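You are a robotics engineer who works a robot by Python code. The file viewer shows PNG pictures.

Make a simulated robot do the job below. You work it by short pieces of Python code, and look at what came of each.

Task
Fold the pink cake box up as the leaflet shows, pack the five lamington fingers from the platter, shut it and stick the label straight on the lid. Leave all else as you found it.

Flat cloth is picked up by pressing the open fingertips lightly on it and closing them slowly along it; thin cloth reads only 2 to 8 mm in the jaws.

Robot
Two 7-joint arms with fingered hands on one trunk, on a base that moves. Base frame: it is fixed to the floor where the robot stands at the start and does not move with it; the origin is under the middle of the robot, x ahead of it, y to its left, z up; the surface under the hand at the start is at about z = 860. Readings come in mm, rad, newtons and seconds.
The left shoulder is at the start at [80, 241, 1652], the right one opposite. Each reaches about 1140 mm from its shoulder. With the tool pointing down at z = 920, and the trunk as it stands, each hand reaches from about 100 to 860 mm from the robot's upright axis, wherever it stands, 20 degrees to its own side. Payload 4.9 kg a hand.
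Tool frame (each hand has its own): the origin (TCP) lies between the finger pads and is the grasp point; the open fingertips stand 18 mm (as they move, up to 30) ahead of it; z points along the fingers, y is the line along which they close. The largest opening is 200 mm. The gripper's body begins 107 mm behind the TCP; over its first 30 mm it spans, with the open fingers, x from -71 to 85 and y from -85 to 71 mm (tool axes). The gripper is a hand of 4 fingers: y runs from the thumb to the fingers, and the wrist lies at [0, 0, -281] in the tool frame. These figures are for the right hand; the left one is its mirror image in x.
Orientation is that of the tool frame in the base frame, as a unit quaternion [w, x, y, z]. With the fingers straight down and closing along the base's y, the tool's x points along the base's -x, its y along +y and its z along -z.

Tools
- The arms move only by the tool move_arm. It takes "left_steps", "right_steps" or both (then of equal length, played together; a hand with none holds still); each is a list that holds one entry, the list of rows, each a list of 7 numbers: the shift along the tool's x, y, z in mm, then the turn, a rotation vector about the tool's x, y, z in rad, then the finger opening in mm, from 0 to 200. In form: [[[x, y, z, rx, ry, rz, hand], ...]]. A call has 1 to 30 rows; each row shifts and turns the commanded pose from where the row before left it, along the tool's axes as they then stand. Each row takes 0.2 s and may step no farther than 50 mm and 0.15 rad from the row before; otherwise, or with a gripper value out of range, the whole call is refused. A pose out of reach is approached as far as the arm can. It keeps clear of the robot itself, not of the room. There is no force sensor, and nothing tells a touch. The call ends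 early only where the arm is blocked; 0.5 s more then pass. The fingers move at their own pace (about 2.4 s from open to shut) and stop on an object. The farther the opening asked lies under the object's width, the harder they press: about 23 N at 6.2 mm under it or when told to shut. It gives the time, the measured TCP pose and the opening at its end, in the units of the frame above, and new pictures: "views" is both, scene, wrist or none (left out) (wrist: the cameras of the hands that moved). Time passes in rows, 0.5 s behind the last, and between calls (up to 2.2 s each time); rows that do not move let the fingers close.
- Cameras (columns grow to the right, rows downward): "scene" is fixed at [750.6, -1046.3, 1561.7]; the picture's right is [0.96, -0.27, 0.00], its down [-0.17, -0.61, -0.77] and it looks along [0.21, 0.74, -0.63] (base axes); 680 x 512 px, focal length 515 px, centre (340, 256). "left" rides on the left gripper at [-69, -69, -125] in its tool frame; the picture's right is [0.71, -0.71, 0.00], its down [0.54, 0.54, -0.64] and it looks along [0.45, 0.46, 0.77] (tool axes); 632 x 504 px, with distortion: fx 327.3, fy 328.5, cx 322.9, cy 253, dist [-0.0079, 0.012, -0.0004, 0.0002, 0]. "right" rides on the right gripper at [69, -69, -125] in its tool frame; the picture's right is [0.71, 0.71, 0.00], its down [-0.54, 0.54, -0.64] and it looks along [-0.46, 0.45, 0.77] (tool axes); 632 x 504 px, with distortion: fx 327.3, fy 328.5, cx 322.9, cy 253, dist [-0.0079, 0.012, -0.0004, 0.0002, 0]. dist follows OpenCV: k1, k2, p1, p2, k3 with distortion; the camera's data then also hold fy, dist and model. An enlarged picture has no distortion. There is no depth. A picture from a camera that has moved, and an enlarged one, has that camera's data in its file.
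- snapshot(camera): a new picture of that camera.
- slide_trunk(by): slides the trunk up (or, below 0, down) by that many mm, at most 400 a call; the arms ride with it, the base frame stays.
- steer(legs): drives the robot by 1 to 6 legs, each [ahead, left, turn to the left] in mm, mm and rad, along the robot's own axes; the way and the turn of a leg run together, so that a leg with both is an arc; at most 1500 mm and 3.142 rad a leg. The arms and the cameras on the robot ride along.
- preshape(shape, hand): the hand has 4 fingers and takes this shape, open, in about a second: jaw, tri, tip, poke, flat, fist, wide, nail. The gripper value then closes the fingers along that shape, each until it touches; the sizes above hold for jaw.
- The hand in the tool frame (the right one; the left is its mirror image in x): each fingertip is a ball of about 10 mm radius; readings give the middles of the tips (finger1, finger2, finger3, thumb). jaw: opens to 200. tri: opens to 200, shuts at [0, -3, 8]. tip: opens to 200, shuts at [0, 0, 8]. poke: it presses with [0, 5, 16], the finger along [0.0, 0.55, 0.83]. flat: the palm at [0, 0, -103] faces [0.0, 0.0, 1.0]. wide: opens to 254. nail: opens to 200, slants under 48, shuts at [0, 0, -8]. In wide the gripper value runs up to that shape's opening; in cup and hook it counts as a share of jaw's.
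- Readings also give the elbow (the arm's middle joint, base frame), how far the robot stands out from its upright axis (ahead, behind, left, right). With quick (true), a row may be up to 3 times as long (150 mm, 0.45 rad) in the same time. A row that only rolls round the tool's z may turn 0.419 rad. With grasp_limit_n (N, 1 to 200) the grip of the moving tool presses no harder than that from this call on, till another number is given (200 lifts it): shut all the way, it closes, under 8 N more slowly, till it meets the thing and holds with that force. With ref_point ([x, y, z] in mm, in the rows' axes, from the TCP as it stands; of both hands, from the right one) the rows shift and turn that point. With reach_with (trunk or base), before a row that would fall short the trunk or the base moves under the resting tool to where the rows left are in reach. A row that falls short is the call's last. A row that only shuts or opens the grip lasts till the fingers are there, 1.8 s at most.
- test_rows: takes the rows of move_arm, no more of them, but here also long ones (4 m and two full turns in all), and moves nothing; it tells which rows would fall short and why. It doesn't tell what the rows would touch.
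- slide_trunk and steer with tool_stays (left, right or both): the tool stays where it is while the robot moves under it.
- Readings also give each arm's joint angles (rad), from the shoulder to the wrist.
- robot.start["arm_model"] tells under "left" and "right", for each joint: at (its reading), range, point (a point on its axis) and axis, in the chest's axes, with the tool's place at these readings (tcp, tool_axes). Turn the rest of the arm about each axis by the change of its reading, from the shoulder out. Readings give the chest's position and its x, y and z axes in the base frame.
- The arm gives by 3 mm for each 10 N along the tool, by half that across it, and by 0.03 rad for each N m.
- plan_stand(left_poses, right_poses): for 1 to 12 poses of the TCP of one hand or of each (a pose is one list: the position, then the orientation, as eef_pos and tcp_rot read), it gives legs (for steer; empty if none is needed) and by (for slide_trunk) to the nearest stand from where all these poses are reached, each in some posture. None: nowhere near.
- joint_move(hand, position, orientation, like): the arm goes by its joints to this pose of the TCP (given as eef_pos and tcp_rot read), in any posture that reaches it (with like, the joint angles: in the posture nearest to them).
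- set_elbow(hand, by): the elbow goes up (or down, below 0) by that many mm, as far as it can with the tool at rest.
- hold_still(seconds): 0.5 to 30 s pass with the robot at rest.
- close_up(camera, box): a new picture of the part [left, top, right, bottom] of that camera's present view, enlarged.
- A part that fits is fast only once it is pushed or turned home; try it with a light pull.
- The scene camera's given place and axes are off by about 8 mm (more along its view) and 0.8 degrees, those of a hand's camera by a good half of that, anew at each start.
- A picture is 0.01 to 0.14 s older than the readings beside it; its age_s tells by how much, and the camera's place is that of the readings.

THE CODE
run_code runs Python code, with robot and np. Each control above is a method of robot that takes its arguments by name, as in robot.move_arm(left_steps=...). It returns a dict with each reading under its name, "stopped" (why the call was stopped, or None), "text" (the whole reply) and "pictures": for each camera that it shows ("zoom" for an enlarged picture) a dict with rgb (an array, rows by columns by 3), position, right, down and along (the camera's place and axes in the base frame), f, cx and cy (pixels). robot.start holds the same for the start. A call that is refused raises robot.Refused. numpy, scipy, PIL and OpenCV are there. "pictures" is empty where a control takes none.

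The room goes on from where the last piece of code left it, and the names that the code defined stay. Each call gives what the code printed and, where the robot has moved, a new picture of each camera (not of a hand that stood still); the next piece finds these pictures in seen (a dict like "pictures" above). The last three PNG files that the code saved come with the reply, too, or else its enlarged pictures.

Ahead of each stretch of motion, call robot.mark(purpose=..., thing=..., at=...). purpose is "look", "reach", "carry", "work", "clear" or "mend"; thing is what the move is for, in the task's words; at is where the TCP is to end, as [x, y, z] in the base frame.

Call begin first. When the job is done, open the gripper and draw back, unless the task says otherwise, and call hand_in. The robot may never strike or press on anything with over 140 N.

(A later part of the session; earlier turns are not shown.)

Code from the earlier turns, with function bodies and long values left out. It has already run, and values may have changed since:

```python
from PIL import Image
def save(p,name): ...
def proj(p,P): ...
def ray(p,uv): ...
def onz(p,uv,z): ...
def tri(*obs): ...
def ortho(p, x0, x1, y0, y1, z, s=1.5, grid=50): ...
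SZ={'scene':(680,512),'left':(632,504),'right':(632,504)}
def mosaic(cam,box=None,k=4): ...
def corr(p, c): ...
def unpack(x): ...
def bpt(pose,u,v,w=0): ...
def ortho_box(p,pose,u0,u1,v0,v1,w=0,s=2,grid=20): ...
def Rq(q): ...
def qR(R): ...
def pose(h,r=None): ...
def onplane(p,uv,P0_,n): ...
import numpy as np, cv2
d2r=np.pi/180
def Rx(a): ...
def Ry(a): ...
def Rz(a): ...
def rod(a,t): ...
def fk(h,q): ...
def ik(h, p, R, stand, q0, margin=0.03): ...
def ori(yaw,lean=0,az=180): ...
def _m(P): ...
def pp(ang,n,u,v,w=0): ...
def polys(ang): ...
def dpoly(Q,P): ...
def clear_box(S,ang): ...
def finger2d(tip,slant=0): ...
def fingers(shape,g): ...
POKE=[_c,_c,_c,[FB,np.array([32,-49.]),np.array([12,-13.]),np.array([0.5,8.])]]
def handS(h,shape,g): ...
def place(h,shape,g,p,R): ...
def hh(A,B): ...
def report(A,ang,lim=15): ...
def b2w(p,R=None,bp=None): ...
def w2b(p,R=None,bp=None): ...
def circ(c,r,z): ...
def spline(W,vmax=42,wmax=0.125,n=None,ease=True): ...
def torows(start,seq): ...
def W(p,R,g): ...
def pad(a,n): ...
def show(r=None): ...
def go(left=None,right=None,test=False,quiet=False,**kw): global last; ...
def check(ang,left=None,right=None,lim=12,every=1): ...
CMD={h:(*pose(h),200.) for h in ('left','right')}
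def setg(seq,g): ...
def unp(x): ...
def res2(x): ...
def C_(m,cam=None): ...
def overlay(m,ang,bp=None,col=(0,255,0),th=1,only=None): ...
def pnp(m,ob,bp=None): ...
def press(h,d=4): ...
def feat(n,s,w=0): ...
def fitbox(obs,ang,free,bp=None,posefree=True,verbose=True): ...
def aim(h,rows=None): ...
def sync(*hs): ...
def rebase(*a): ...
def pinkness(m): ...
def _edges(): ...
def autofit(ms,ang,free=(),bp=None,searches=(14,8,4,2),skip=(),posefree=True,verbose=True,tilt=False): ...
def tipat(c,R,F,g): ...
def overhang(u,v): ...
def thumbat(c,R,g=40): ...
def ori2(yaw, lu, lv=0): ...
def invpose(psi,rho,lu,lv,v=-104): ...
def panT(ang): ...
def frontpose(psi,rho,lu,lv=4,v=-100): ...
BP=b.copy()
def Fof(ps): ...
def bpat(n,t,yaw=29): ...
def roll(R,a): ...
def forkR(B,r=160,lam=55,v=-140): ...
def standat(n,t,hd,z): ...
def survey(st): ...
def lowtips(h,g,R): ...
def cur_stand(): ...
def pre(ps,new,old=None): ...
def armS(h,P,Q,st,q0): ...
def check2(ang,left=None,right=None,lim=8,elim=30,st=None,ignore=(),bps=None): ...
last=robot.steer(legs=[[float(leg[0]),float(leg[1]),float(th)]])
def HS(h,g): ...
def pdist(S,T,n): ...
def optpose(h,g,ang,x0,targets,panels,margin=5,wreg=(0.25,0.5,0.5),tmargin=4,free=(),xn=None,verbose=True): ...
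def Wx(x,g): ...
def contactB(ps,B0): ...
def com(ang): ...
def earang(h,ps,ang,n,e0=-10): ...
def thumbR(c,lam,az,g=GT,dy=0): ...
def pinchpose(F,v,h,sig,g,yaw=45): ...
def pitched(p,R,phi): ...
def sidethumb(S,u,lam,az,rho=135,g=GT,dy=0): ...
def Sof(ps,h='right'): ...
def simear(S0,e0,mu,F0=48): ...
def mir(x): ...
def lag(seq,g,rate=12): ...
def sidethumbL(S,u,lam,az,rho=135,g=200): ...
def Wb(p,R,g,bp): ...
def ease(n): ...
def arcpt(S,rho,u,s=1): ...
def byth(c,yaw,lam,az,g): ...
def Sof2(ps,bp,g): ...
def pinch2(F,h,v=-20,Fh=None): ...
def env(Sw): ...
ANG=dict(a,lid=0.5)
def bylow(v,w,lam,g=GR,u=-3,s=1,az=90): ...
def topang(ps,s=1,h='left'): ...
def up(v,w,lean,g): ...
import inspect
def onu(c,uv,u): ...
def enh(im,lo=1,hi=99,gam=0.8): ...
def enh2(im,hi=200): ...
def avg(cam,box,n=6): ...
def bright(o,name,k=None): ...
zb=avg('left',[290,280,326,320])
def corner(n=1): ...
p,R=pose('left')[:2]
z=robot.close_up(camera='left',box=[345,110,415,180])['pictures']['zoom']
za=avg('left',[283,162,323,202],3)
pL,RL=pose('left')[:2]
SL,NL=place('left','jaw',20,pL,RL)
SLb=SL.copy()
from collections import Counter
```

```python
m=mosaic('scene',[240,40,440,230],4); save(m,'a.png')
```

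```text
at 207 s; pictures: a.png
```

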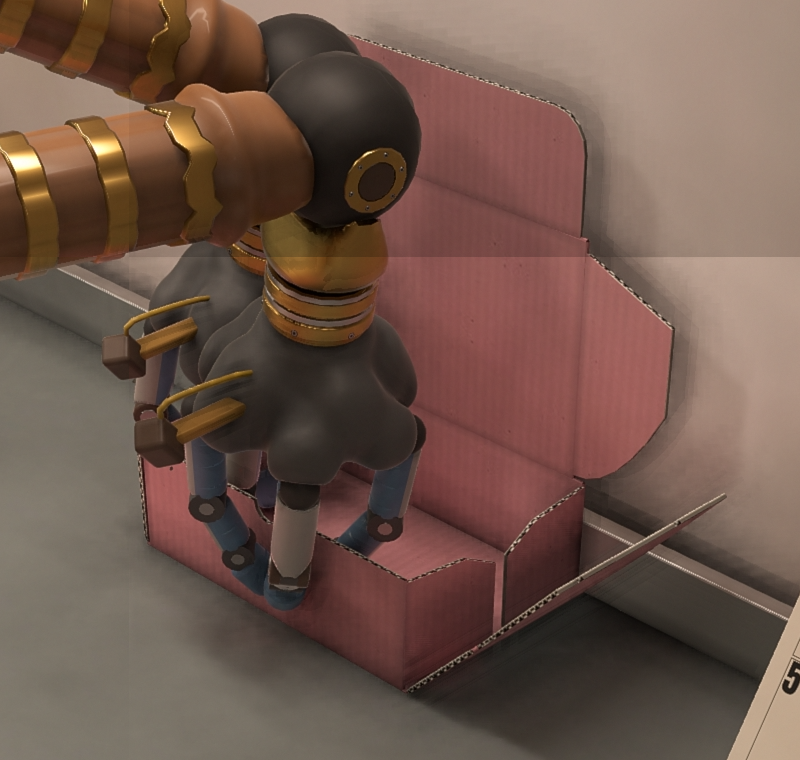

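```python
print(POKE)
def clear_pair(A,B):
    D=np.linalg.norm(A[:,None,:3]-B[None,:,:3],axis=2)-A[:,None,3]-B[None,:,3]; i,j=np.unravel_index(D.argmin(),D.shape); return D[i,j],i,j
ANG.update(sL=66,iL=114)
Tp=panT(ANG)
res=[]
for lam in (55,60,65,70,75,80):
  for az in (150,160,170,180,190,200,210):
    for yaw in range(-180,180,45):
        R=ori(yaw+az-180,lam,az)
        S0,N0,low=lowtips('right',0,R)
        for u in (-66,-58):
            S=S0.copy(); S[:,:3]+=np.array([u,113,89])-low
            d,i,j=clear_pair(S,SLb)
            nt=np.array([not n.startswith('tip') and not n.endswith('_2') for n in N0])
            db=min(pdist(S[nt],Tp,n).min() for n in ('F','oL','sL'))
            dt=(S[:,2]-S[:,3]).min()+2
            res.append((round(min(d,db+6,dt-10),1),lam,az,yaw,u,round(d),N0[i],NL[j],round(db),round(dt)))
res.sort(reverse=True)
for lam in (55,60,65,70,75,80):
    for x in [x for x in res if x[1]==lam][:5]: print(x)
```

```text
[[array([  55., -111.]), array([ 89., -54.]), array([ 50., -42.]), array([ 30., -60.])], [array([  55., -111.]), array([ 89., -54.]), array([ 50., -42.]), array([ 30., -60.])], [array([  55., -111.]), array([ 89., -54.]), array([ 50., -42.]), array([ 30., -60.])], [array([  55., -111.]), array([ 32., -49.]), array([ 12., -13.]), array([0.5, 8. ])]]
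(np.float64(-4.5), 55, 150, 90, -66, -5, 'tip2', 'f4_0', 23, 80)
(np.float64(-4.5), 55, 150, 0, -66, -5, 'tip1', 'f4_0', 23, 80)
(np.float64(-4.5), 55, 150, -90, -66, -5, 'tip4', 'f4_0', 23, 80)
(np.float64(-4.5), 55, 150, -180, -66, -5, 'tip3', 'f4_0', 23, 80)
(np.float64(-5.2), 55, 150, 135, -66, -5, 'f4_1', 'cam', 24, 80)
(np.float64(-3.1), 60, 150, 135, -66, -3, 'f4_1', 'cam', 23, 80)
(np.float64(-3.1), 60, 150, 45, -66, -3, 'f3_1', 'cam', 23, 58)
(np.float64(-3.1), 60, 150, -45, -66, -3, 'f2_1', 'cam', 23, 80)
(np.float64(-3.1), 60, 150, -135, -66, -3, 'f1_1', 'cam', 23, 80)
(np.float64(-4.1), 60, 150, 90, -66, -4, 'tip2', 'f4_0', 21, 80)
(np.float64(-2.7), 65, 150, 135, -66, -3, 'tip3', 'f4_0', 21, 80)
(np.float64(-2.7), 65, 150, 45, -66, -3, 'tip2', 'f4_0', 21, 43)
(np.float64(-2.7), 65, 150, -45, -66, -3, 'tip1', 'f4_0', 21, 80)
(np.float64(-2.7), 65, 150, -135, -66, -3, 'tip4', 'f4_0', 21, 80)
(np.float64(-3.0), 65, 160, 90, -66, -3, 'tip2', 'f4_0', 19, 73)
(np.float64(-1.5), 70, 170, 90, -66, -2, 'f4_1', 'cam', 18, 60)
(np.float64(-1.5), 70, 170, 0, -66, -2, 'f3_1', 'cam', 18, 60)
(np.float64(-1.5), 70, 170, -90, -66, -2, 'f2_1', 'cam', 18, 73)
(np.float64(-1.5), 70, 170, -180, -66, -2, 'f1_1', 'cam', 18, 73)
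(np.float64(-2.3), 70, 150, 135, -66, -2, 'tip3', 'f4_0', 20, 80)
(np.float64(-0.3), 75, 180, 90, -66, 0, 'f4_1', 'cam', 17, 47)
(np.float64(-0.3), 75, 180, 0, -66, 0, 'f3_1', 'cam', 17, 47)
(np.float64(-0.3), 75, 180, -90, -66, 0, 'f2_1', 'cam', 17, 64)
(np.float64(-0.3), 75, 180, -180, -66, 0, 'f1_1', 'cam', 17, 64)
(np.float64(-0.5), 75, 170, 90, -66, 0, 'tip2', 'f4_0', 16, 47)
(np.float64(1.8), 80, 180, 90, -66, 2, 'tip3', 'f4_0', 15, 34)
(np.float64(1.8), 80, 180, 0, -66, 2, 'tip2', 'f4_0', 15, 34)
(np.float64(1.8), 80, 180, -90, -66, 2, 'tip1', 'f4_0', 15, 53)
(np.float64(1.8), 80, 180, -180, -66, 2, 'tip4', 'f4_0', 15, 53)
(np.float64(0.3), 80, 170, 90, -66, 0, 'tip2', 'f4_0', 15, 34)
at 207 s; pictures: none, as the robot has not moved
```

```python
cand={}
for lam in (50,55,60,65,70,75):
  for az in (150,165,180,195,210):
    for yaw in (45,0,90):
        R=ori(yaw+az-180,lam,az); S0,N0,low=lowtips('right',0,R)
        S=S0.copy(); S[:,:3]+=np.array([-63,113,89])-low
        cand[(lam,az,yaw)]=(S,N0,(S[:,2]-S[:,3]).min()+2)
for wl in (20,35,45,52):
  for roll in (-20,-10,0,10,20):
    Rl=Rx(roll)@ori(-45,0,90); pl=np.array([0,114.5,wl])-Rl@[0,0,4]
    S,N=place('left','jaw',20,pl,Rl)
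    dl=min(pdist(S,Tp,n).min() for n in ('lid','flL','B'))
    o=[]
    for k,(Sr,Nr,dt) in cand.items():
        d,i,j=clear_pair(Sr,S); o.append((round(d,1),k,Nr[i],N[j]))
    o.sort(reverse=True)
    o60=[x for x in o if x[1][0]<=60][0]
    print(wl,roll,round(dl),o[0],o60)
```

```text
20 -20 12 (np.float64(-1.6), (75, 195, 90), 'tip4', 'f1_0') (np.float64(-4.6), (60, 195, 90), 'tip3', 'f1_0')
20 -10 12 (np.float64(1.6), (75, 210, 45), 'f2_1', 'cam') (np.float64(-1.3), (60, 210, 90), 'tip4', 'f1_0')
20 0 12 (np.float64(-1.7), (75, 180, 45), 'f2_1', 'cam') (np.float64(-6.2), (50, 180, 45), 'f2_0', 'cam')
20 10 12 (np.float64(1.3), (75, 150, 90), 'tip2', 'f4_0') (np.float64(0.7), (60, 150, 90), 'tip2', 'f4_0')
20 20 12 (np.float64(-1.4), (75, 180, 90), 'tip3', 'f4_0') (np.float64(-3.8), (60, 165, 90), 'tip2', 'f4_0')
35 -20 12 (np.float64(0.6), (75, 180, 90), 'tip3', 'f1_0') (np.float64(-2.1), (60, 195, 90), 'tip3', 'f1_0')
35 -10 12 (np.float64(4.7), (75, 150, 45), 'f2_0', 'cam') (np.float64(0.6), (60, 210, 90), 'tip4', 'f1_0')
35 0 12 (np.float64(9.1), (75, 180, 45), 'f2_0', 'cam') (np.float64(-3.5), (60, 180, 45), 'f2_0', 'cam')
35 10 12 (np.float64(6.1), (75, 210, 45), 'f2_0', 'cam') (np.float64(2.6), (60, 150, 90), 'tip2', 'f4_0')
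35 20 12 (np.float64(1.5), (75, 180, 90), 'tip3', 'f4_0') (np.float64(-1.7), (60, 165, 90), 'tip2', 'f4_0')
45 -20 12 (np.float64(3.0), (75, 180, 45), 'tip3', 'f1_1') (np.float64(-0.3), (60, 195, 90), 'tip4', 'f1_1')
45 -10 12 (np.float64(8.9), (75, 150, 45), 'tip3', 'f1_0') (np.float64(2.8), (60, 210, 90), 'tip4', 'f1_1')
45 0 12 (np.float64(12.6), (75, 165, 45), 'tip3', 'f1_0') (np.float64(1.8), (60, 180, 45), 'f2_0', 'cam')
45 10 12 (np.float64(10.2), (75, 210, 45), 'tip2', 'f4_0') (np.float64(4.8), (60, 150, 90), 'tip2', 'f4_1')
45 20 12 (np.float64(3.8), (75, 180, 45), 'tip2', 'f4_1') (np.float64(0.5), (60, 150, 45), 'tip2', 'f4_1')
52 -20 12 (np.float64(4.1), (75, 180, 90), 'tip3', 'f1_1') (np.float64(2.0), (60, 195, 90), 'tip3', 'f1_1')
52 -10 12 (np.float64(10.1), (75, 150, 45), 'tip3', 'f1_1') (np.float64(5.0), (60, 210, 45), 'f2_0', 'cam')
52 0 12 (np.float64(14.8), (75, 150, 45), 'tip2', 'f4_1') (np.float64(5.6), (60, 180, 45), 'f2_0', 'cam')
52 10 12 (np.float64(11.5), (75, 210, 45), 'tip2', 'f4_1') (np.float64(6.1), (60, 150, 90), 'tip2', 'f4_1')
52 20 12 (np.float64(5.5), (75, 180, 90), 'tip3', 'f4_0') (np.float64(2.9), (60, 165, 90), 'tip2', 'f4_1')
at 207 s; pictures: none, as the robot has not moved
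```

```python
BPold=BP.copy()
o=b2w(np.array([0,-3.,0])); BP[0],BP[1]=o[0],o[1]
pb,Rb=w2b(CMD['left'][0],CMD['left'][1]); print(pb)
def Lp(u,v,w,roll,g): return Wb([u,v,w],Rx(roll)@ori(-45,0,90),g,BP)
seq=[Lp(-5,116.5,20,18,36),Lp(-4,116,30,13,36),Lp(-2,115.5,43,6,36),Lp(-1,115,52,1,30),Lp(-1,115,53,0,0),Lp(-1,115,51,0,0),Lp(-1,115,49,0,0),Lp(-1,115,48,0,0),Lp(-1,115,48,0,0)]
check2(ANG,left=seq,lim=4,elim=10,ignore=('l:iL','l:oL','l:sL','l:eFL','l:eBL','l:base'))
go(left=seq,test=True)
```

```text
[ -4.   118.6   15.47]
0 L table:-2.2/tip1 ik:5 | hh (7.8, 'palm', 'f2_0')
1 hh (16.7, 'palm', 'f2_0')
rows 9
every row is in reach
left fingertips at the last pose, as now bent (base frame): [[962.0, 125.0, 912.0], [988.0, 139.0, 912.0], [969.0, 157.0, 908.0], [954.0, 150.0, 908.0]]
at 207 s; pictures: scene
```

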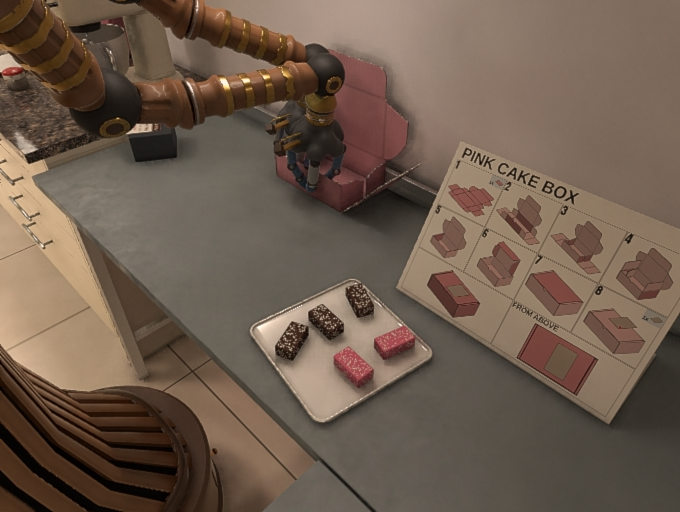

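```python
seq=[Lp(-4,117,25,17,35),Lp(-3,116,35,12,35),Lp(-2,115.5,46,6,35),Lp(-1,115,53,1,30),Lp(-1,115,53,0,0),Lp(-1,115,52,0,0),Lp(-1,115,50,0,0),Lp(-1,115,49,0,0),Lp(-1,115,48.5,0,0)]
robot.mark(purpose='mend',thing='left inner wall of the pink cake box: hold it out against the ears, higher up',at=seq[-1][0].tolist())
r=go(left=seq,grasp_limit_n=7)
p,R=pose('left')[:2]
for f in np.array(last['left_fingertips']): print(w2b(p+R@f))
def zoomat(cam,pb,half=30,n=1):
    s=robot.snapshot(camera=cam)['pictures'][cam]; x,y=proj(s,b2w(np.array(pb,float)))
    Wd,Hh_=SZ[cam]; x=np.clip(x,half*1.26,Wd-half*1.26); y=np.clip(y,half,Hh_-half)
    return avg(cam,[x-half*1.25,y-half,x+half*1.25,y+half],n)
z=zoomat('left',[-72,114,75],36); save(z,'a.png')
za=zoomat('left',[-32,110,0],28,3); bright(za,'b.png')
```

```text
TEXT ["left joints allow a turn about the tool's z of: [2.793, -3.665]"]
left box [ -4.1 114.4  54.2] err [-2.4 -2.   5.7] rot [-2.49 -2.03 -0.49] g 32.4 q [-0.105, 0.682, -0.407, 0.88, 0.298, -1.489, -0.391]
   tips [[-26.9, 1.6, 4.2], [0.3, 27.0, 4.3], [14.6, -2.6, 6.0], [0.7, -18.0, 6.2]]
right box [-76.7 -16.4  40.3] err [-0.1 -0.3  3. ] rot [-0.09 -0.12 -0.14] g 7.2 q [-0.806, 0.581, 1.148, 1.302, -0.318, -1.599, -1.04]
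   tips [[9.0, 0.5, 6.6], [0.3, 11.5, 6.3], [-12.9, 1.4, 6.4], [-0.4, -9.4, 6.2]]
t 209.1 stopped None base [309.4, -260.6, 0.525] chest [311.7, -255.6, 1582.3]
[-22.09  94.2   50.98]
[15.11 95.16 51.18]
[  4.58 126.15  47.66]
[-16.12 127.37  47.2 ]
at 209 s; pictures: scene, left, a.png, b.png
```

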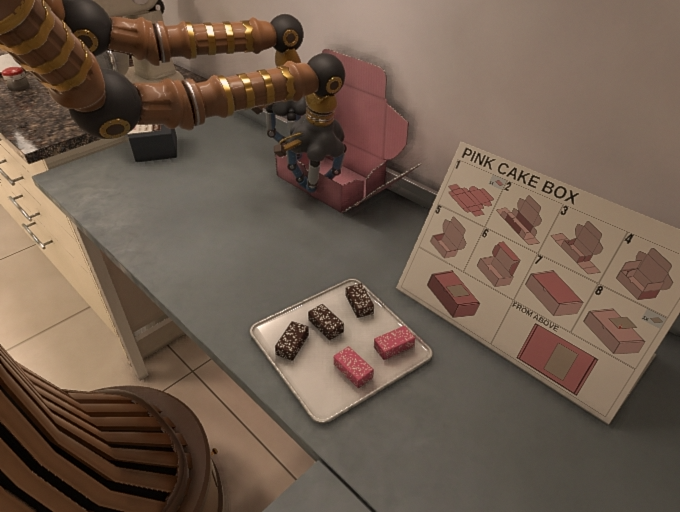

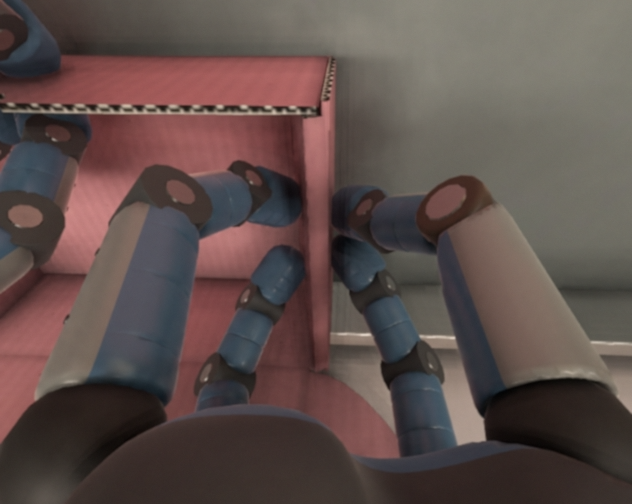

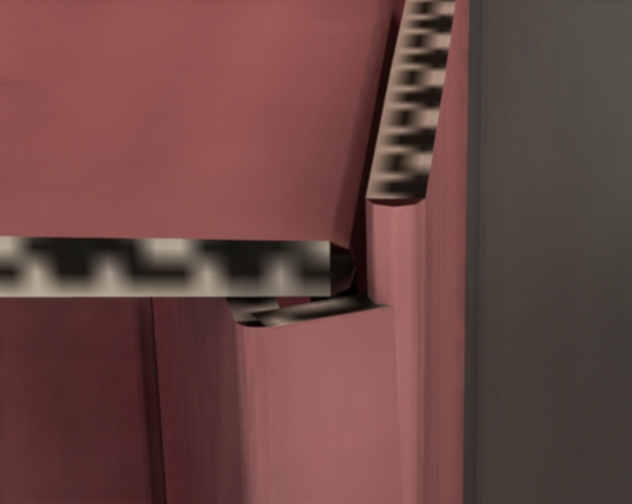

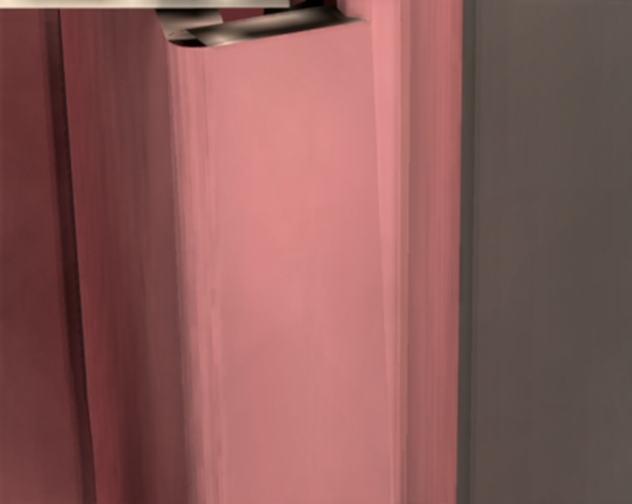

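```python
T,r_=aim('left'); F=np.array(last['left_fingertips']); p,R=pose('left')[:2]
print(T-(CMD['left'][0]+F@CMD['left'][1].T)); print(T-(p+F@R.T))
print(r_['text'])
r=robot.snapshot(camera='left'); print({k:v for k,v in r.items() if k not in('pictures','text')})
```

```text
[[-2.38 -1.58  3.84]
 [-2.16 -2.94  3.94]
 [-1.5  -1.68  3.64]
 [-1.93 -2.44  3.84]]
[[ 0.09  0.55 -2.84]
 [ 0.15 -0.54 -3.04]
 [ 0.53  0.63 -1.52]
 [ 0.17 -0.28 -1.06]]
every row is in reach
left fingertips at the last pose, as now bent (base frame): [[961.0, 120.0, 910.0], [993.0, 138.0, 910.0], [969.0, 161.0, 908.0], [950.0, 151.0, 908.0]]
{'stopped': None, 'taken': ''}
at 209 s; pictures: scene
```

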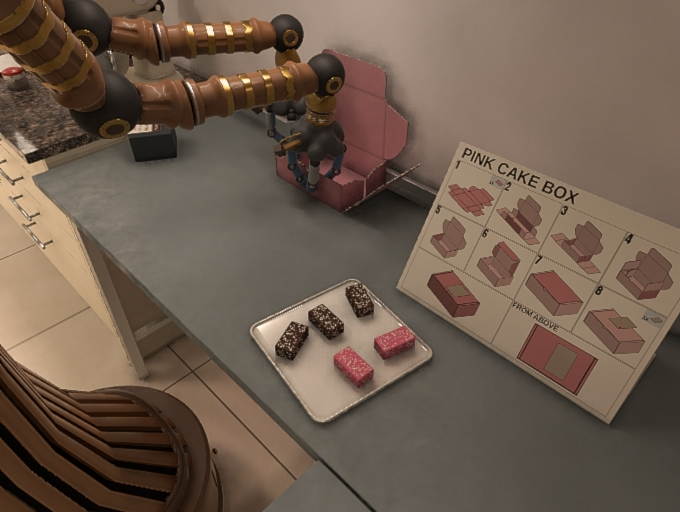

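```python
p,R=pose('left')[:2]; CMD['left']=(p+np.array([0.2,0.1,-2.1]),R,0)
T,r_=aim('left'); print(T-(CMD['left'][0]+F@CMD['left'][1].T))
T,r_=aim('right'); F=np.array(last['right_fingertips']); print(T-(CMD['right'][0]+F@CMD['right'][1].T))
print(w2b(CMD['left'][0]),w2b(CMD['right'][0]))
def Rlow(u,v,w,lam,g,az=180,yaw=45,h='right'):
    R=ori(yaw+az-180,lam,az); S0,N0,low=lowtips(h,0,R)
    return Wb(np.array([u,v,w])-low,R,g,BP)
pb,Rb=w2b(*CMD['right'][:2])
wp=[CMD['right'],Wb([-76,-17,48],Rb,24,BP),Wb([-78,-15,80],Ry(8)@Rx(6)@ori(45,0,0),24,BP),Rlow(-95,10,104,32,10),Rlow(-112,62,102,56,0),Rlow(-96,106,99,68,0),Rlow(-66,113,97,68,0)]
print(w2b(wp[3][0],wp[3][1])[1][:,2], (Ry(8)@ori(45,0,0))[:,2])
seq=spline(wp,vmax=34,wmax=0.125)
for s in seq: print(w2b(s[0]),round(s[2]))
check2(ANG,right=seq,lim=5,elim=25)
go(right=seq,test=True)
```

```text
[[-0.11  0.45 -0.74]
 [-0.05 -0.64 -0.94]
 [ 0.33  0.53  0.58]
 [-0.03 -0.38  1.04]]
[[ 0.37 -0.59 -0.02]
 [ 1.99  0.27  1.11]
 [ 0.14 -0.8  -0.41]
 [ 0.07  0.28  0.44]]
[ -3.84 114.4   52.14] [-76.49 -16.19  37.32]
[ 0.53 -0.   -0.85] [-0.14  0.   -0.99]
[-76.01 -16.99  50.67] 24
[-76.88 -16.15  69.83] 24
[-78.5  -14.44  83.  ] 23
[-80.25 -12.17  91.96] 21
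[-82.26  -9.13  99.75] 19
[-84.57  -5.31 106.14] 16
[-87.25  -0.68 110.88] 14
[-90.32   4.78 113.75] 12
[-93.93  11.18 114.53] 10
[-100.64   22.    114.26] 7
[-108.78   37.15  113.65] 4
[-114.23   53.99  112.81] 1
[-112.87   72.71  111.55] 0
[-104.17   99.09  109.24] 0
[-87.64 112.02 107.46] 0
[-70.77 113.   106.55] 0
0 R F:0.2/f2_2
1 R F:0.9/f3_2
2 R F:0.3/tip3
3 R F:2.1/tip3
11 hh (22.6, 'cam', 'f2_0')
12 hh (16.1, 'cam', 'f2_1')
13 hh (10.1, 'cam', 'f2_1')
14 hh (6.1, 'cam', 'f2_1')
15 hh (-0.7, 'cam', 'f2_0')
rows 16
every row is in reach
right fingertips at the last pose, as now bent (base frame): [[911.0, 120.0, 961.0], [914.0, 123.0, 975.0], [923.0, 110.0, 976.0], [916.0, 108.0, 961.0]]
at 209 s; pictures: scene
```

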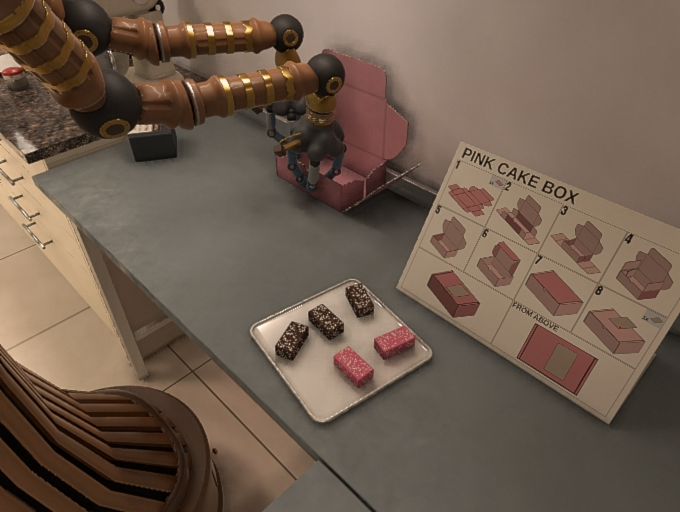

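```python
pL,RL=pose('left')[:2]
SL,NL=place('left','jaw',20,pL,RL); SLb=SL.copy(); SLb[:,:3]=np.array([w2b(x) for x in SL[:,:3]])
print(SLb[[i for i,n in enumerate(NL) if n=='cam']])
res=[]
for lam in (56,60,64,68,72,76):
  for az in (150,160,170,180,190,200,210,220):
    for yaw in (0,15,30,45,60,75,90):
        R=ori(yaw+az-180,lam,az); S0,N0=place('right','jaw',0,np.zeros(3),R)
        tips=[i for i,x in enumerate(N0) if x.startswith('tip')]
        for t in tips:
          if S0[t,2]>S0[tips,2].min()+1: continue
          for u in (-66,-61):
            S=S0.copy(); S[:,:3]+=np.array([u,110.5,87])-S0[t,:3]
            Su=S.copy(); Su[:,2]+=4
            d,i,j=clear_pair(Su,SLb)
            other=np.array([n!=N0[t] and n!='f%s_2'%N0[t][3] for n in N0])
            db=min(pdist(S[other],Tp,n).min() for n in ('oL',)); df=pdist(S,Tp,'F').min()
            dt=(S[:,2]-S[:,3]).min()+2
            res.append((round(min(d,db+5,df+4,dt-12),1),lam,az,yaw,u,N0[t],round(d,1),N0[i],NL[j],round(db,1),round(df,1),round(dt)))
res.sort(reverse=True)
for lam in (56,60,64,68,72,76):
    for x in [x for x in res if x[1]==lam][:4]: print(*x)
```

```text
[[-107.09  122.43  183.04   20.  ]
 [ -76.12  123.    198.32   14.  ]]
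4.3 56 220 90 -66 tip1 4.3 f3_0 cam 9.4 4.9 78
4.3 56 220 0 -66 tip4 4.3 f2_0 cam 9.4 4.9 78
2.9 56 220 75 -66 tip1 2.9 tip4 f1_1 11.0 4.9 78
2.7 56 200 75 -66 tip1 2.7 tip4 f1_1 11.0 4.9 78
4.9 60 220 90 -66 tip1 4.9 tip4 f1_1 9.7 4.9 78
4.9 60 220 0 -66 tip4 4.9 tip3 f1_1 9.7 4.9 78
2.9 60 220 75 -66 tip1 2.9 tip4 f1_1 11.4 4.9 70
2.9 60 200 75 -66 tip1 2.9 tip4 f1_1 11.4 4.9 70
7.0 64 150 30 -66 tip4 7.0 f3_0 cam 4.5 4.9 49
4.8 64 220 90 -66 tip1 4.8 tip4 f1_1 10.0 4.9 74
4.8 64 220 0 -66 tip4 4.8 tip3 f1_1 10.0 4.9 74
4.7 64 170 45 -66 tip4 4.7 f3_0 cam 2.5 4.6 44
8.4 68 150 30 -66 tip4 9.3 tip3 f1_0 4.6 4.4 38
7.6 68 180 45 -66 tip4 8.2 f2_0 cam 2.6 4.0 33
7.5 68 170 45 -66 tip4 9.1 f3_0 cam 2.5 4.1 33
6.6 68 170 45 -61 tip4 6.6 f3_0 cam 2.5 5.5 33
7.9 72 220 30 -66 tip4 9.3 f2_0 cam 4.7 3.9 26
7.8 72 220 15 -66 tip4 7.8 tip3 f1_1 7.8 4.0 37
7.8 72 150 30 -66 tip4 10.0 tip3 f1_0 4.7 3.8 26
7.7 72 160 30 -66 tip4 8.1 f2_0 cam 5.1 3.7 26
7.4 76 220 15 -66 tip4 7.8 tip3 f1_1 7.9 3.4 26
7.3 76 210 15 -66 tip4 7.5 tip3 f1_1 8.1 3.3 26
6.4 76 180 75 -66 tip1 6.4 tip4 f1_1 12.6 3.1 26
6.1 76 150 15 -61 tip4 6.1 f2_0 cam 7.8 5.0 26
at 209 s; pictures: none, as the robot has not moved
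```

```python
def bytip(h,name,c,R,g):
    S0,N0=place(h,'jaw',g,np.zeros(3),R); return Wb(np.array(c,float)-S0[N0.index(name),:3],R,g,BP)
RP_=ori(48,68,220)
wp=[CMD['right'],Wb([-76,-16.5,52],Rx(9)@ori(45,8,200),26,BP),Wb([-77,-14,86],ori(46,24,228),24,BP),
    bytip('right','tip4',[-88,22,98],ori(47,46,222),6),bytip('right','tip4',[-88,78,97],ori(48,66,220),0),bytip('right','tip4',[-67,110.5,94],RP_,0)]
print(w2b(CMD['right'][0],CMD['right'][1])[1][:,2], ori(45,12,270)[:,2],(Rx(9)@ori(45,8,200))[:,2])
seq=spline(wp,vmax=36,wmax=0.125)
for s in seq: print(w2b(s[0]),round(s[2]))
check2(ANG,right=seq,lim=5,elim=25)
go(right=seq,test=True)
```

```text
[ 0.02  0.21 -0.98] [ 0.    0.21 -0.98] [ 0.13  0.2  -0.97]
[-76.14 -16.42  43.18] 11
[-76.04 -16.41  57.12] 26
[-76.64 -14.93  79.47] 24
[-77.89 -11.16  92.83] 21
[-80.53  -1.31 103.13] 16
[-83.74  12.14 110.38] 11
[-86.55  26.03 112.87] 6
[-91.19  40.86 112.32] 4
[-95.24  57.66 111.07] 2
[-92.3   75.26 109.46] 0
[-80.14  95.65 107.51] 0
[-70.73 109.18 106.18] 0
0 R F:-5.5/f2_2
1 R F:-1.9/f3_2
2 R F:1.5/f4_2
3 R F:0.5/tip4
10 hh (12.2, 'f1_0', 'tip3')
11 hh (5.6, 'cam', 'f2_0')
rows 12
every row is in reach
right fingertips at the last pose, as now bent (base frame): [[906.0, 117.0, 965.0], [915.0, 118.0, 978.0], [926.0, 111.0, 969.0], [914.0, 110.0, 958.0]]
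at 209 s; pictures: scene
```

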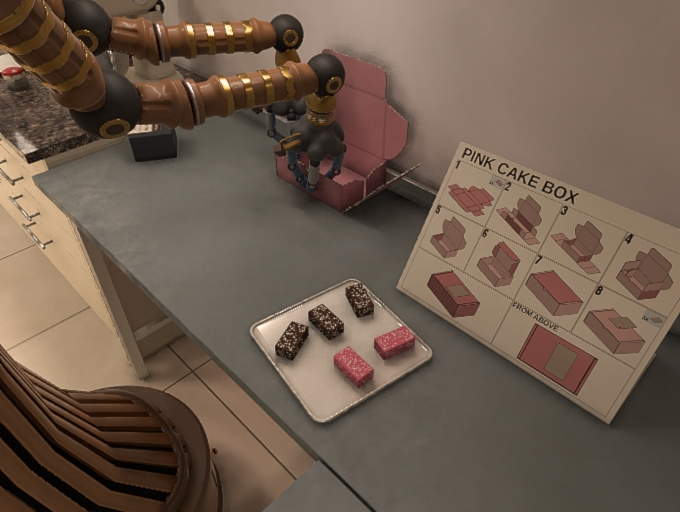

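```python
robot.mark(purpose='work',thing='left inner wall of the pink cake box: hold it out against the ears',at=CMD['left'][0].tolist())
r=go(left=[CMD['left']]*2,grasp_limit_n=13)
p,R=pose('left')[:2]
for f in np.array(last['left_fingertips']): print(w2b(p+R@f))
z=zoomat('left',[-72,114,75],36); save(z,'a.png')
```

```text
TEXT ["left joints allow a turn about the tool's z of: [2.793, -3.665]"]
left box [ -4.4 116.3  52.9] err [-1.4  1.4  0.8] rot [0.09 0.07 0.16] g 29.8 q [-0.105, 0.682, -0.407, 0.878, 0.297, -1.489, -0.391]
   tips [[-19.7, 0.6, 3.0], [-1.5, 20.2, 2.1], [12.0, -2.2, 4.0], [0.1, -15.4, 5.1]]
right box [-76.7 -16.4  40.4] err [-0.1 -0.3  3.1] rot [-0.06 -0.01 -0.02] g 7.2 q [-0.806, 0.581, 1.148, 1.304, -0.318, -1.599, -1.04]
   tips [[9.0, 0.5, 6.6], [0.3, 11.5, 6.3], [-12.9, 1.4, 6.4], [-0.4, -9.4, 6.2]]
t 210.0 stopped None base [309.4, -260.7, 0.525] chest [311.8, -255.1, 1582.2]
[-17.93 101.88  50.58]
[  8.78 100.8   51.78]
[  2.65 126.08  48.48]
[-15.08 127.04  47.16]
at 210 s; pictures: scene, a.png
```

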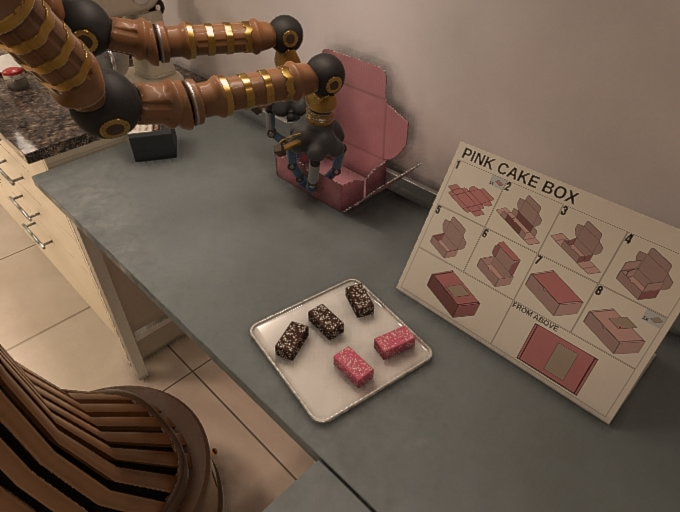

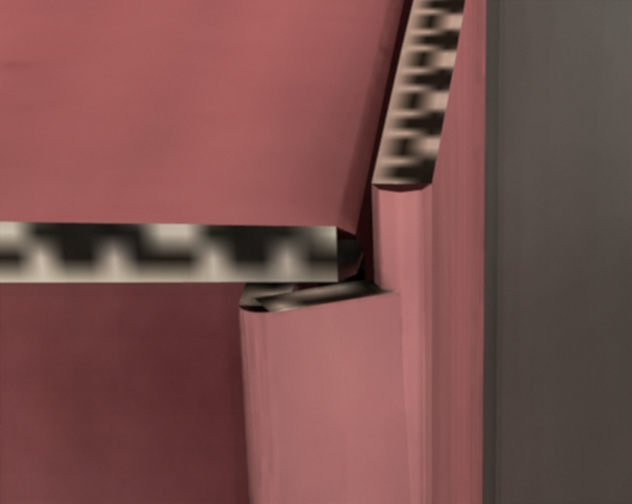

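```python
wp[1]=Wb([-76,-16.5,56],Rx(9)@ori(45,6,200),28,BP)
seq=[Wb([-76.5,-16.3,42],Rb:=w2b(*CMD['right'][:2])[1],28,BP)]
seq+=spline([seq[0]]+wp[1:5]+[bytip('right','tip4',[-68,109.5,94],RP_,0)],vmax=36,wmax=0.125)
check2(ANG,right=seq,lim=3,elim=25)
robot.mark(purpose='reach',thing='top of the left side wall of the pink cake box',at=seq[-1][0].tolist())
r=go(right=seq,grasp_limit_n=200)
p,R=pose('right')[:2]
for f in np.array(last['right_fingertips']): print(w2b(p+R@f))
z=zoomat('left',[-72,114,75],60); save(z,'a.png')
z2=zoomat('right',[-72,114,75],50); save(z2,'b.png')
```

```text
0 R F:0.9/f2_2
1 R F:0.4/f2_2
2 R F:0.7/f3_2
3 R F:1.7/f4_2
4 R F:0.3/tip4
11 hh (12.9, 'f1_0', 'tip3')
12 hh (6.5, 'cam', 'f2_0')
rows 13
TEXT ["right joints allow a turn about the tool's z of: [5.585, -1.571]"]
left box [ -2.2 114.9  52. ] err [ 1.2  1.2 -0.1] rot [-1.09  1.07  0.69] g 26.4 q [-0.113, 0.71, -0.394, 0.826, 0.318, -1.485, -0.396]
   tips [[-19.0, 2.9, 3.9], [-0.6, 21.8, 4.3], [10.2, -2.7, 3.7], [0.3, -13.5, 4.8]]
right box [-73.3 106.8 107.8] err [-0.7 -2.   1.7] rot [ 0.24 -0.35 -0.74] g 0.0 q [-1.625, 0.478, 1.96, 1.587, 0.778, -0.958, -1.653]
   tips [[8.8, -0.6, 8.6], [1.3, 10.0, 9.4], [-8.3, 0.4, 9.4], [-0.5, -9.1, 7.9]]
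t 213.2 stopped None base [309.3, -260.7, 0.525] chest [311.3, -255.7, 1582.7]
[-73.08 118.11 102.94]
[-65.47 116.7  113.39]
[-60.92 106.37 105.85]
[-69.03 107.97  96.62]
at 213 s; pictures: scene, right, left, a.png, b.png
```

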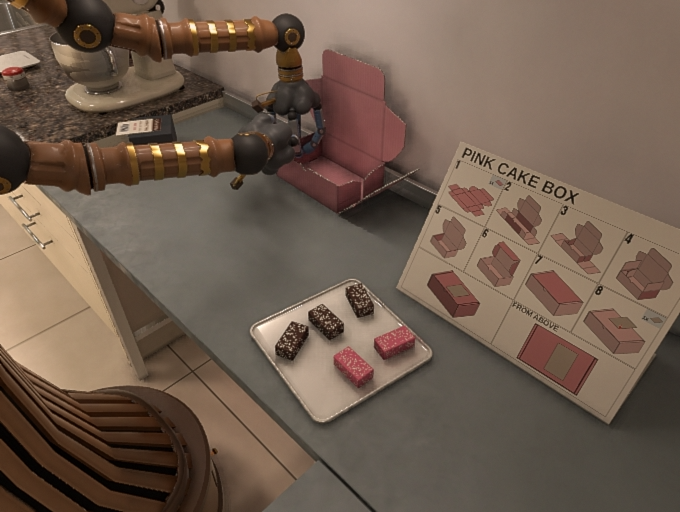

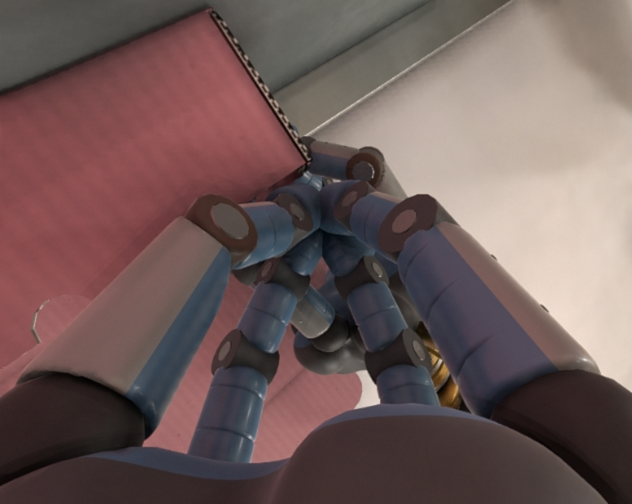

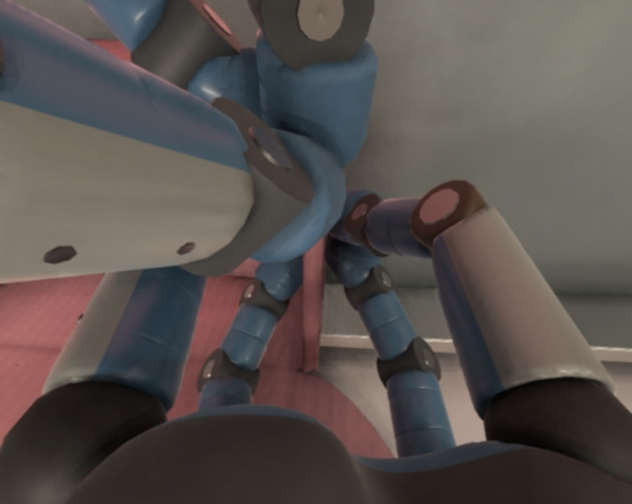

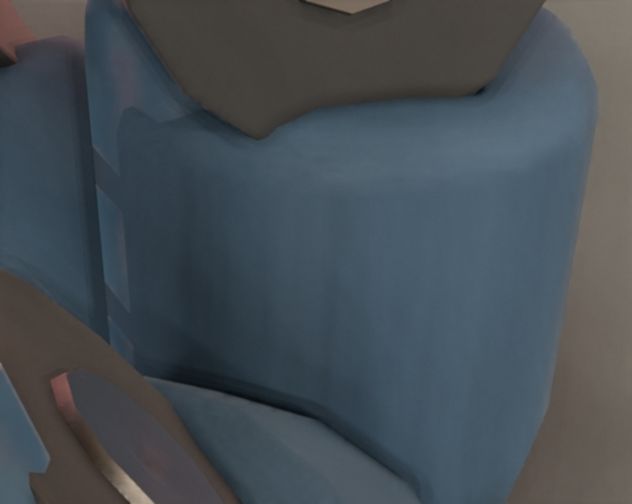

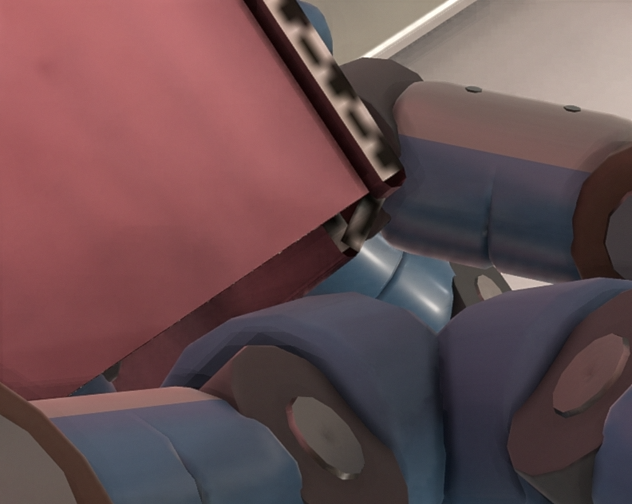

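```python
p,R=pose('left')[:2]
for f in np.array(last['left_fingertips']): print(w2b(p+R@f))
print(w2b(z2['position']))
for u in (-70,-73,-76): print(u,onu(z2,(354,251),u),onu(z2,(383,200),u),onu(z2,(403,180),u))
s=robot.snapshot(camera='right')['pictures']['right']
m=mosaic('right',[120,0,440,260],3); 
im=overlay(m,ANG,BP,only=['F','oL','sL','base'])
p,R=pose('right')[:2]
im=im if isinstance(im,np.ndarray) else np.array(im)
for f in np.array(last['right_fingertips']):
    c=p+R@f; x,y=proj(m,c); rr=10*m['f']/((c-m['position'])@m['along']); cv2.circle(im,(int(x),int(y)),int(rr),(255,255,0),1)
Image.fromarray(im).save('a.png')
```

```text
[-13.57  99.11  49.3 ]
[12.79 98.83 48.5 ]
[  3.   123.75  47.69]
[-11.66 124.26  46.79]
[-222.82   60.18   81.74]
-70 [-70.   118.02  76.8 ] [-70.   123.41  74.34] [-70.   126.3   73.82]
-73 [-73.   116.88  76.89] [-73.   122.17  74.49] [-73.   125.    73.98]
-76 [-76.   115.75  76.99] [-76.   120.93  74.63] [-76.   123.7   74.13]
at 213 s; pictures: a.png
```

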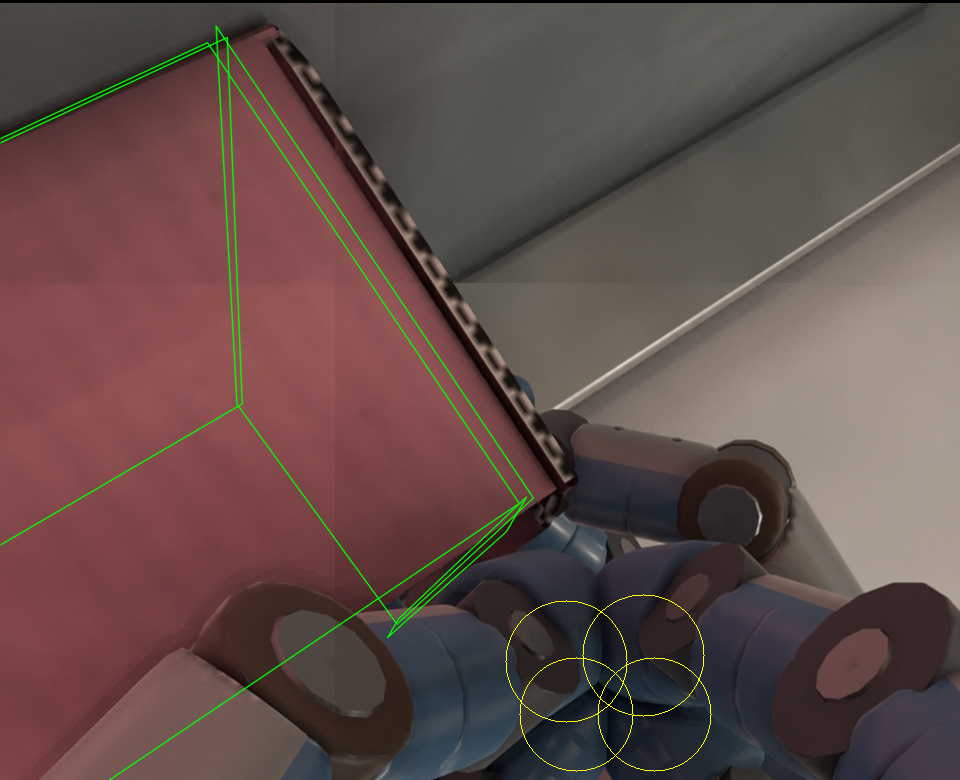

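```python
ms=mosaic('scene',[260,40,440,230],4); mr=mosaic('right',[0,0,440,380],2)
bp0=BP.copy(); d=-3.5
piv=b2w(np.array([0,112,0.])); c=piv[:2]+(Rz(d)@np.r_[BP[:2]-piv[:2],0])[:2]; bp0[:2]=c; bp0[2]+=d*d2r if abs(BP[2])<3 else d
print(BP,bp0)
def ov(m,ang,bp,name,**k):
    im=overlay(m,ang,bp,**k); (im if not isinstance(im,np.ndarray) else Image.fromarray(im)).save(name)
ov(ms,ANG,bp0,'a.png'); ov(mr,ANG,bp0,'b.png',only=['F','oL','sL'])
```

```text
[1026.38   48.21    0.51  861.86] [1020.32   45.03    0.45  861.86]
at 213 s; pictures: a.png, b.png
```

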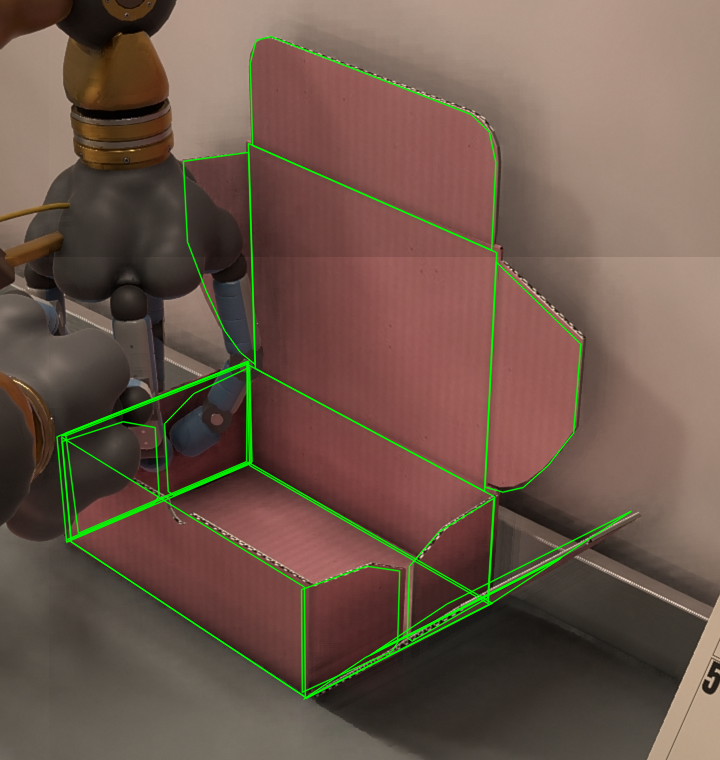

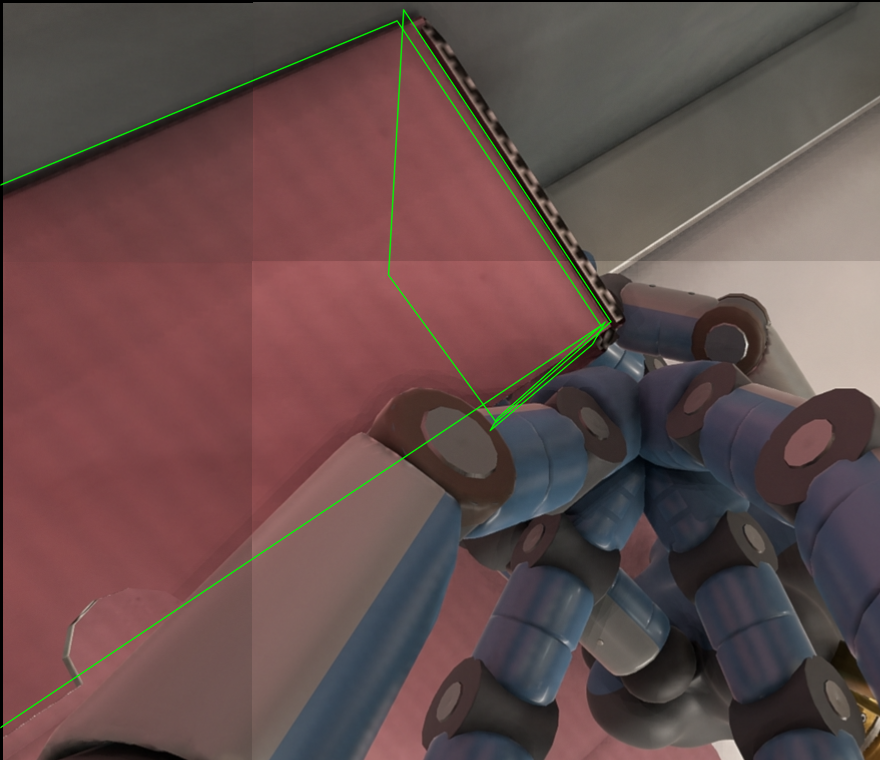

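```python
c=CMD['right']; D=lambda du,dv,dw: b2w(np.array([du,dv,dw],float))-b2w(np.zeros(3))
seq=[(c[0]+D(2,4.5,-5),c[1],0),(c[0]+D(3,5.5,-10),c[1],0),(c[0]+D(3,5.5,-14),c[1],0),(c[0]+D(3,5.5,-15),c[1],0)]
robot.mark(purpose='work',thing='top of the left side wall: press its tabs into the slots',at=seq[-1][0].tolist())
r=go(right=seq)
p,R=pose('right')[:2]
for f in np.array(last['right_fingertips']): print(w2b(p+R@f))
z2=zoomat('right',[-72,117,75],36); save(z2,'b.png')
z=zoomat('left',[72,114,75],30); save(z,'a.png')
```

```text
TEXT ["right joints allow a turn about the tool's z of: [5.585, -1.571]"]
left box [ -2.2 115.7  51.9] err [ 0.8  1.9 -0.2] rot [-0.02  1.17  0.96] g 25.7 q [-0.119, 0.71, -0.4, 0.82, 0.304, -1.478, -0.379]
   tips [[-19.0, 2.9, 3.9], [-0.6, 21.8, 4.3], [10.2, -2.7, 3.7], [0.3, -12.9, 4.5]]
right box [-70.7 113.5  98.2] err [-1.6 -1.1  7.1] rot [ 0.3  -0.94 -0.7 ] g 0.0 q [-1.607, 0.473, 1.936, 1.545, 0.796, -0.925, -1.681]
   tips [[9.8, 0.8, 9.3], [0.7, 11.9, 10.5], [-7.5, 3.3, 9.4], [0.5, -7.2, 7.5]]
t 214.4 stopped None base [309.4, -260.7, 0.525] chest [309.8, -255.3, 1582.4]
[-70.33 126.39  94.18]
[-61.37 124.27 105.26]
[-58.29 114.64  98.92]
[-66.91 115.76  88.81]
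at 214 s; pictures: scene, right, b.png, a.png
```

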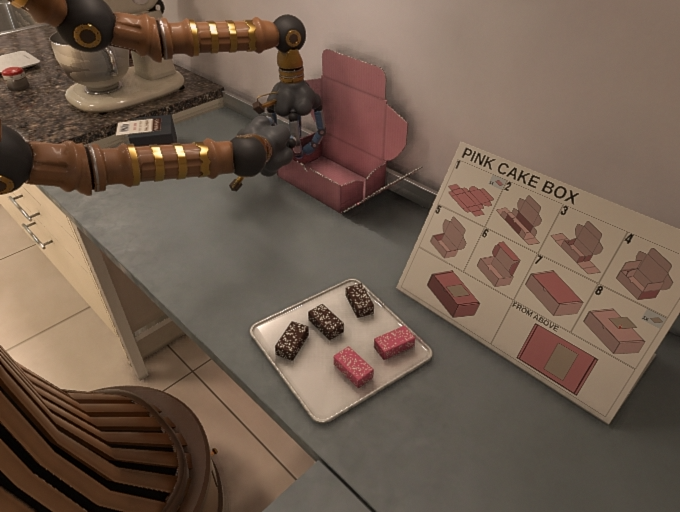

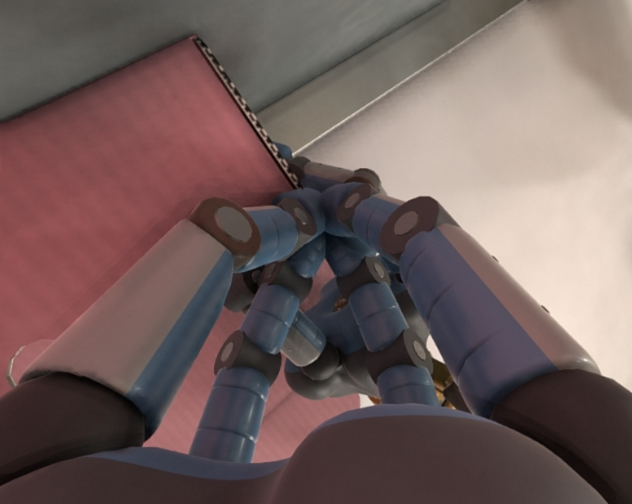

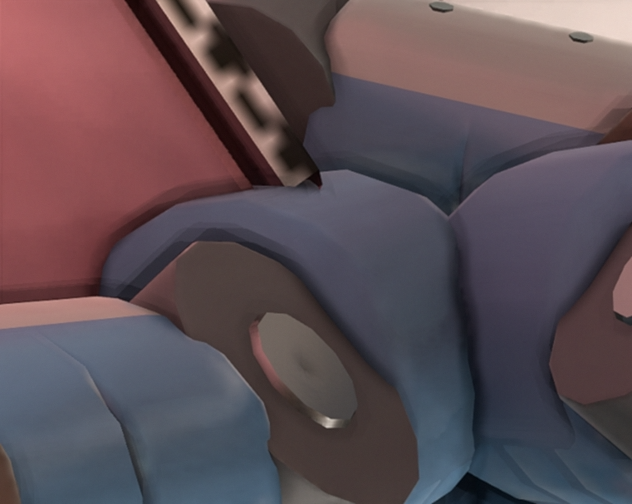

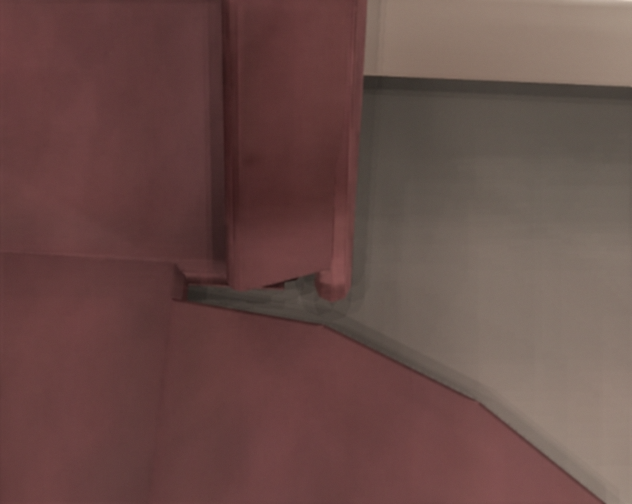

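```python
z=zoomat('left',[72,112,76],18,2); bright(z,'a.png'); print(w2b(z['position']))
p,R=pose('left')[:2]
for f in np.array(last['left_fingertips']): print(w2b(p+R@f))
ms=mosaic('scene',[260,40,440,230],4); ov(ms,ANG,BP,'b.png')
mr=mosaic('right',[100,0,400,260],3); ov(mr,ANG,BP,'c.png',only=['F','oL','sL'])
print(last['text'][-400:])
```

```text
[-99.34 120.9  177.84]
[-13.49  99.92  48.84]
[12.89 99.77 48.24]
[  2.98 124.65  47.79]
[-11.24 124.7   47.09]
1.936, 1.545, 0.796, -0.925, -1.681]
right_elbow: [425.5, -244.4, 1176.4]
right joints allow a turn about the tool's z of: [5.585, -1.571]
trunk travel left (down, up): [-600.0, 240.0]
robot x, y, heading: [309.4, -260.7, 0.525]
stands out: [850.0, 300.0, 328.0, 330.0]
chest position: [309.8, -255.3, 1582.4]
chest axes: [[0.8663, 0.4996, -0.0027], [-0.4996, 0.8663, -0.0002], [0.0022, 0.0015, 1.0]]
at 214 s; pictures: a.png, b.png, c.png
```

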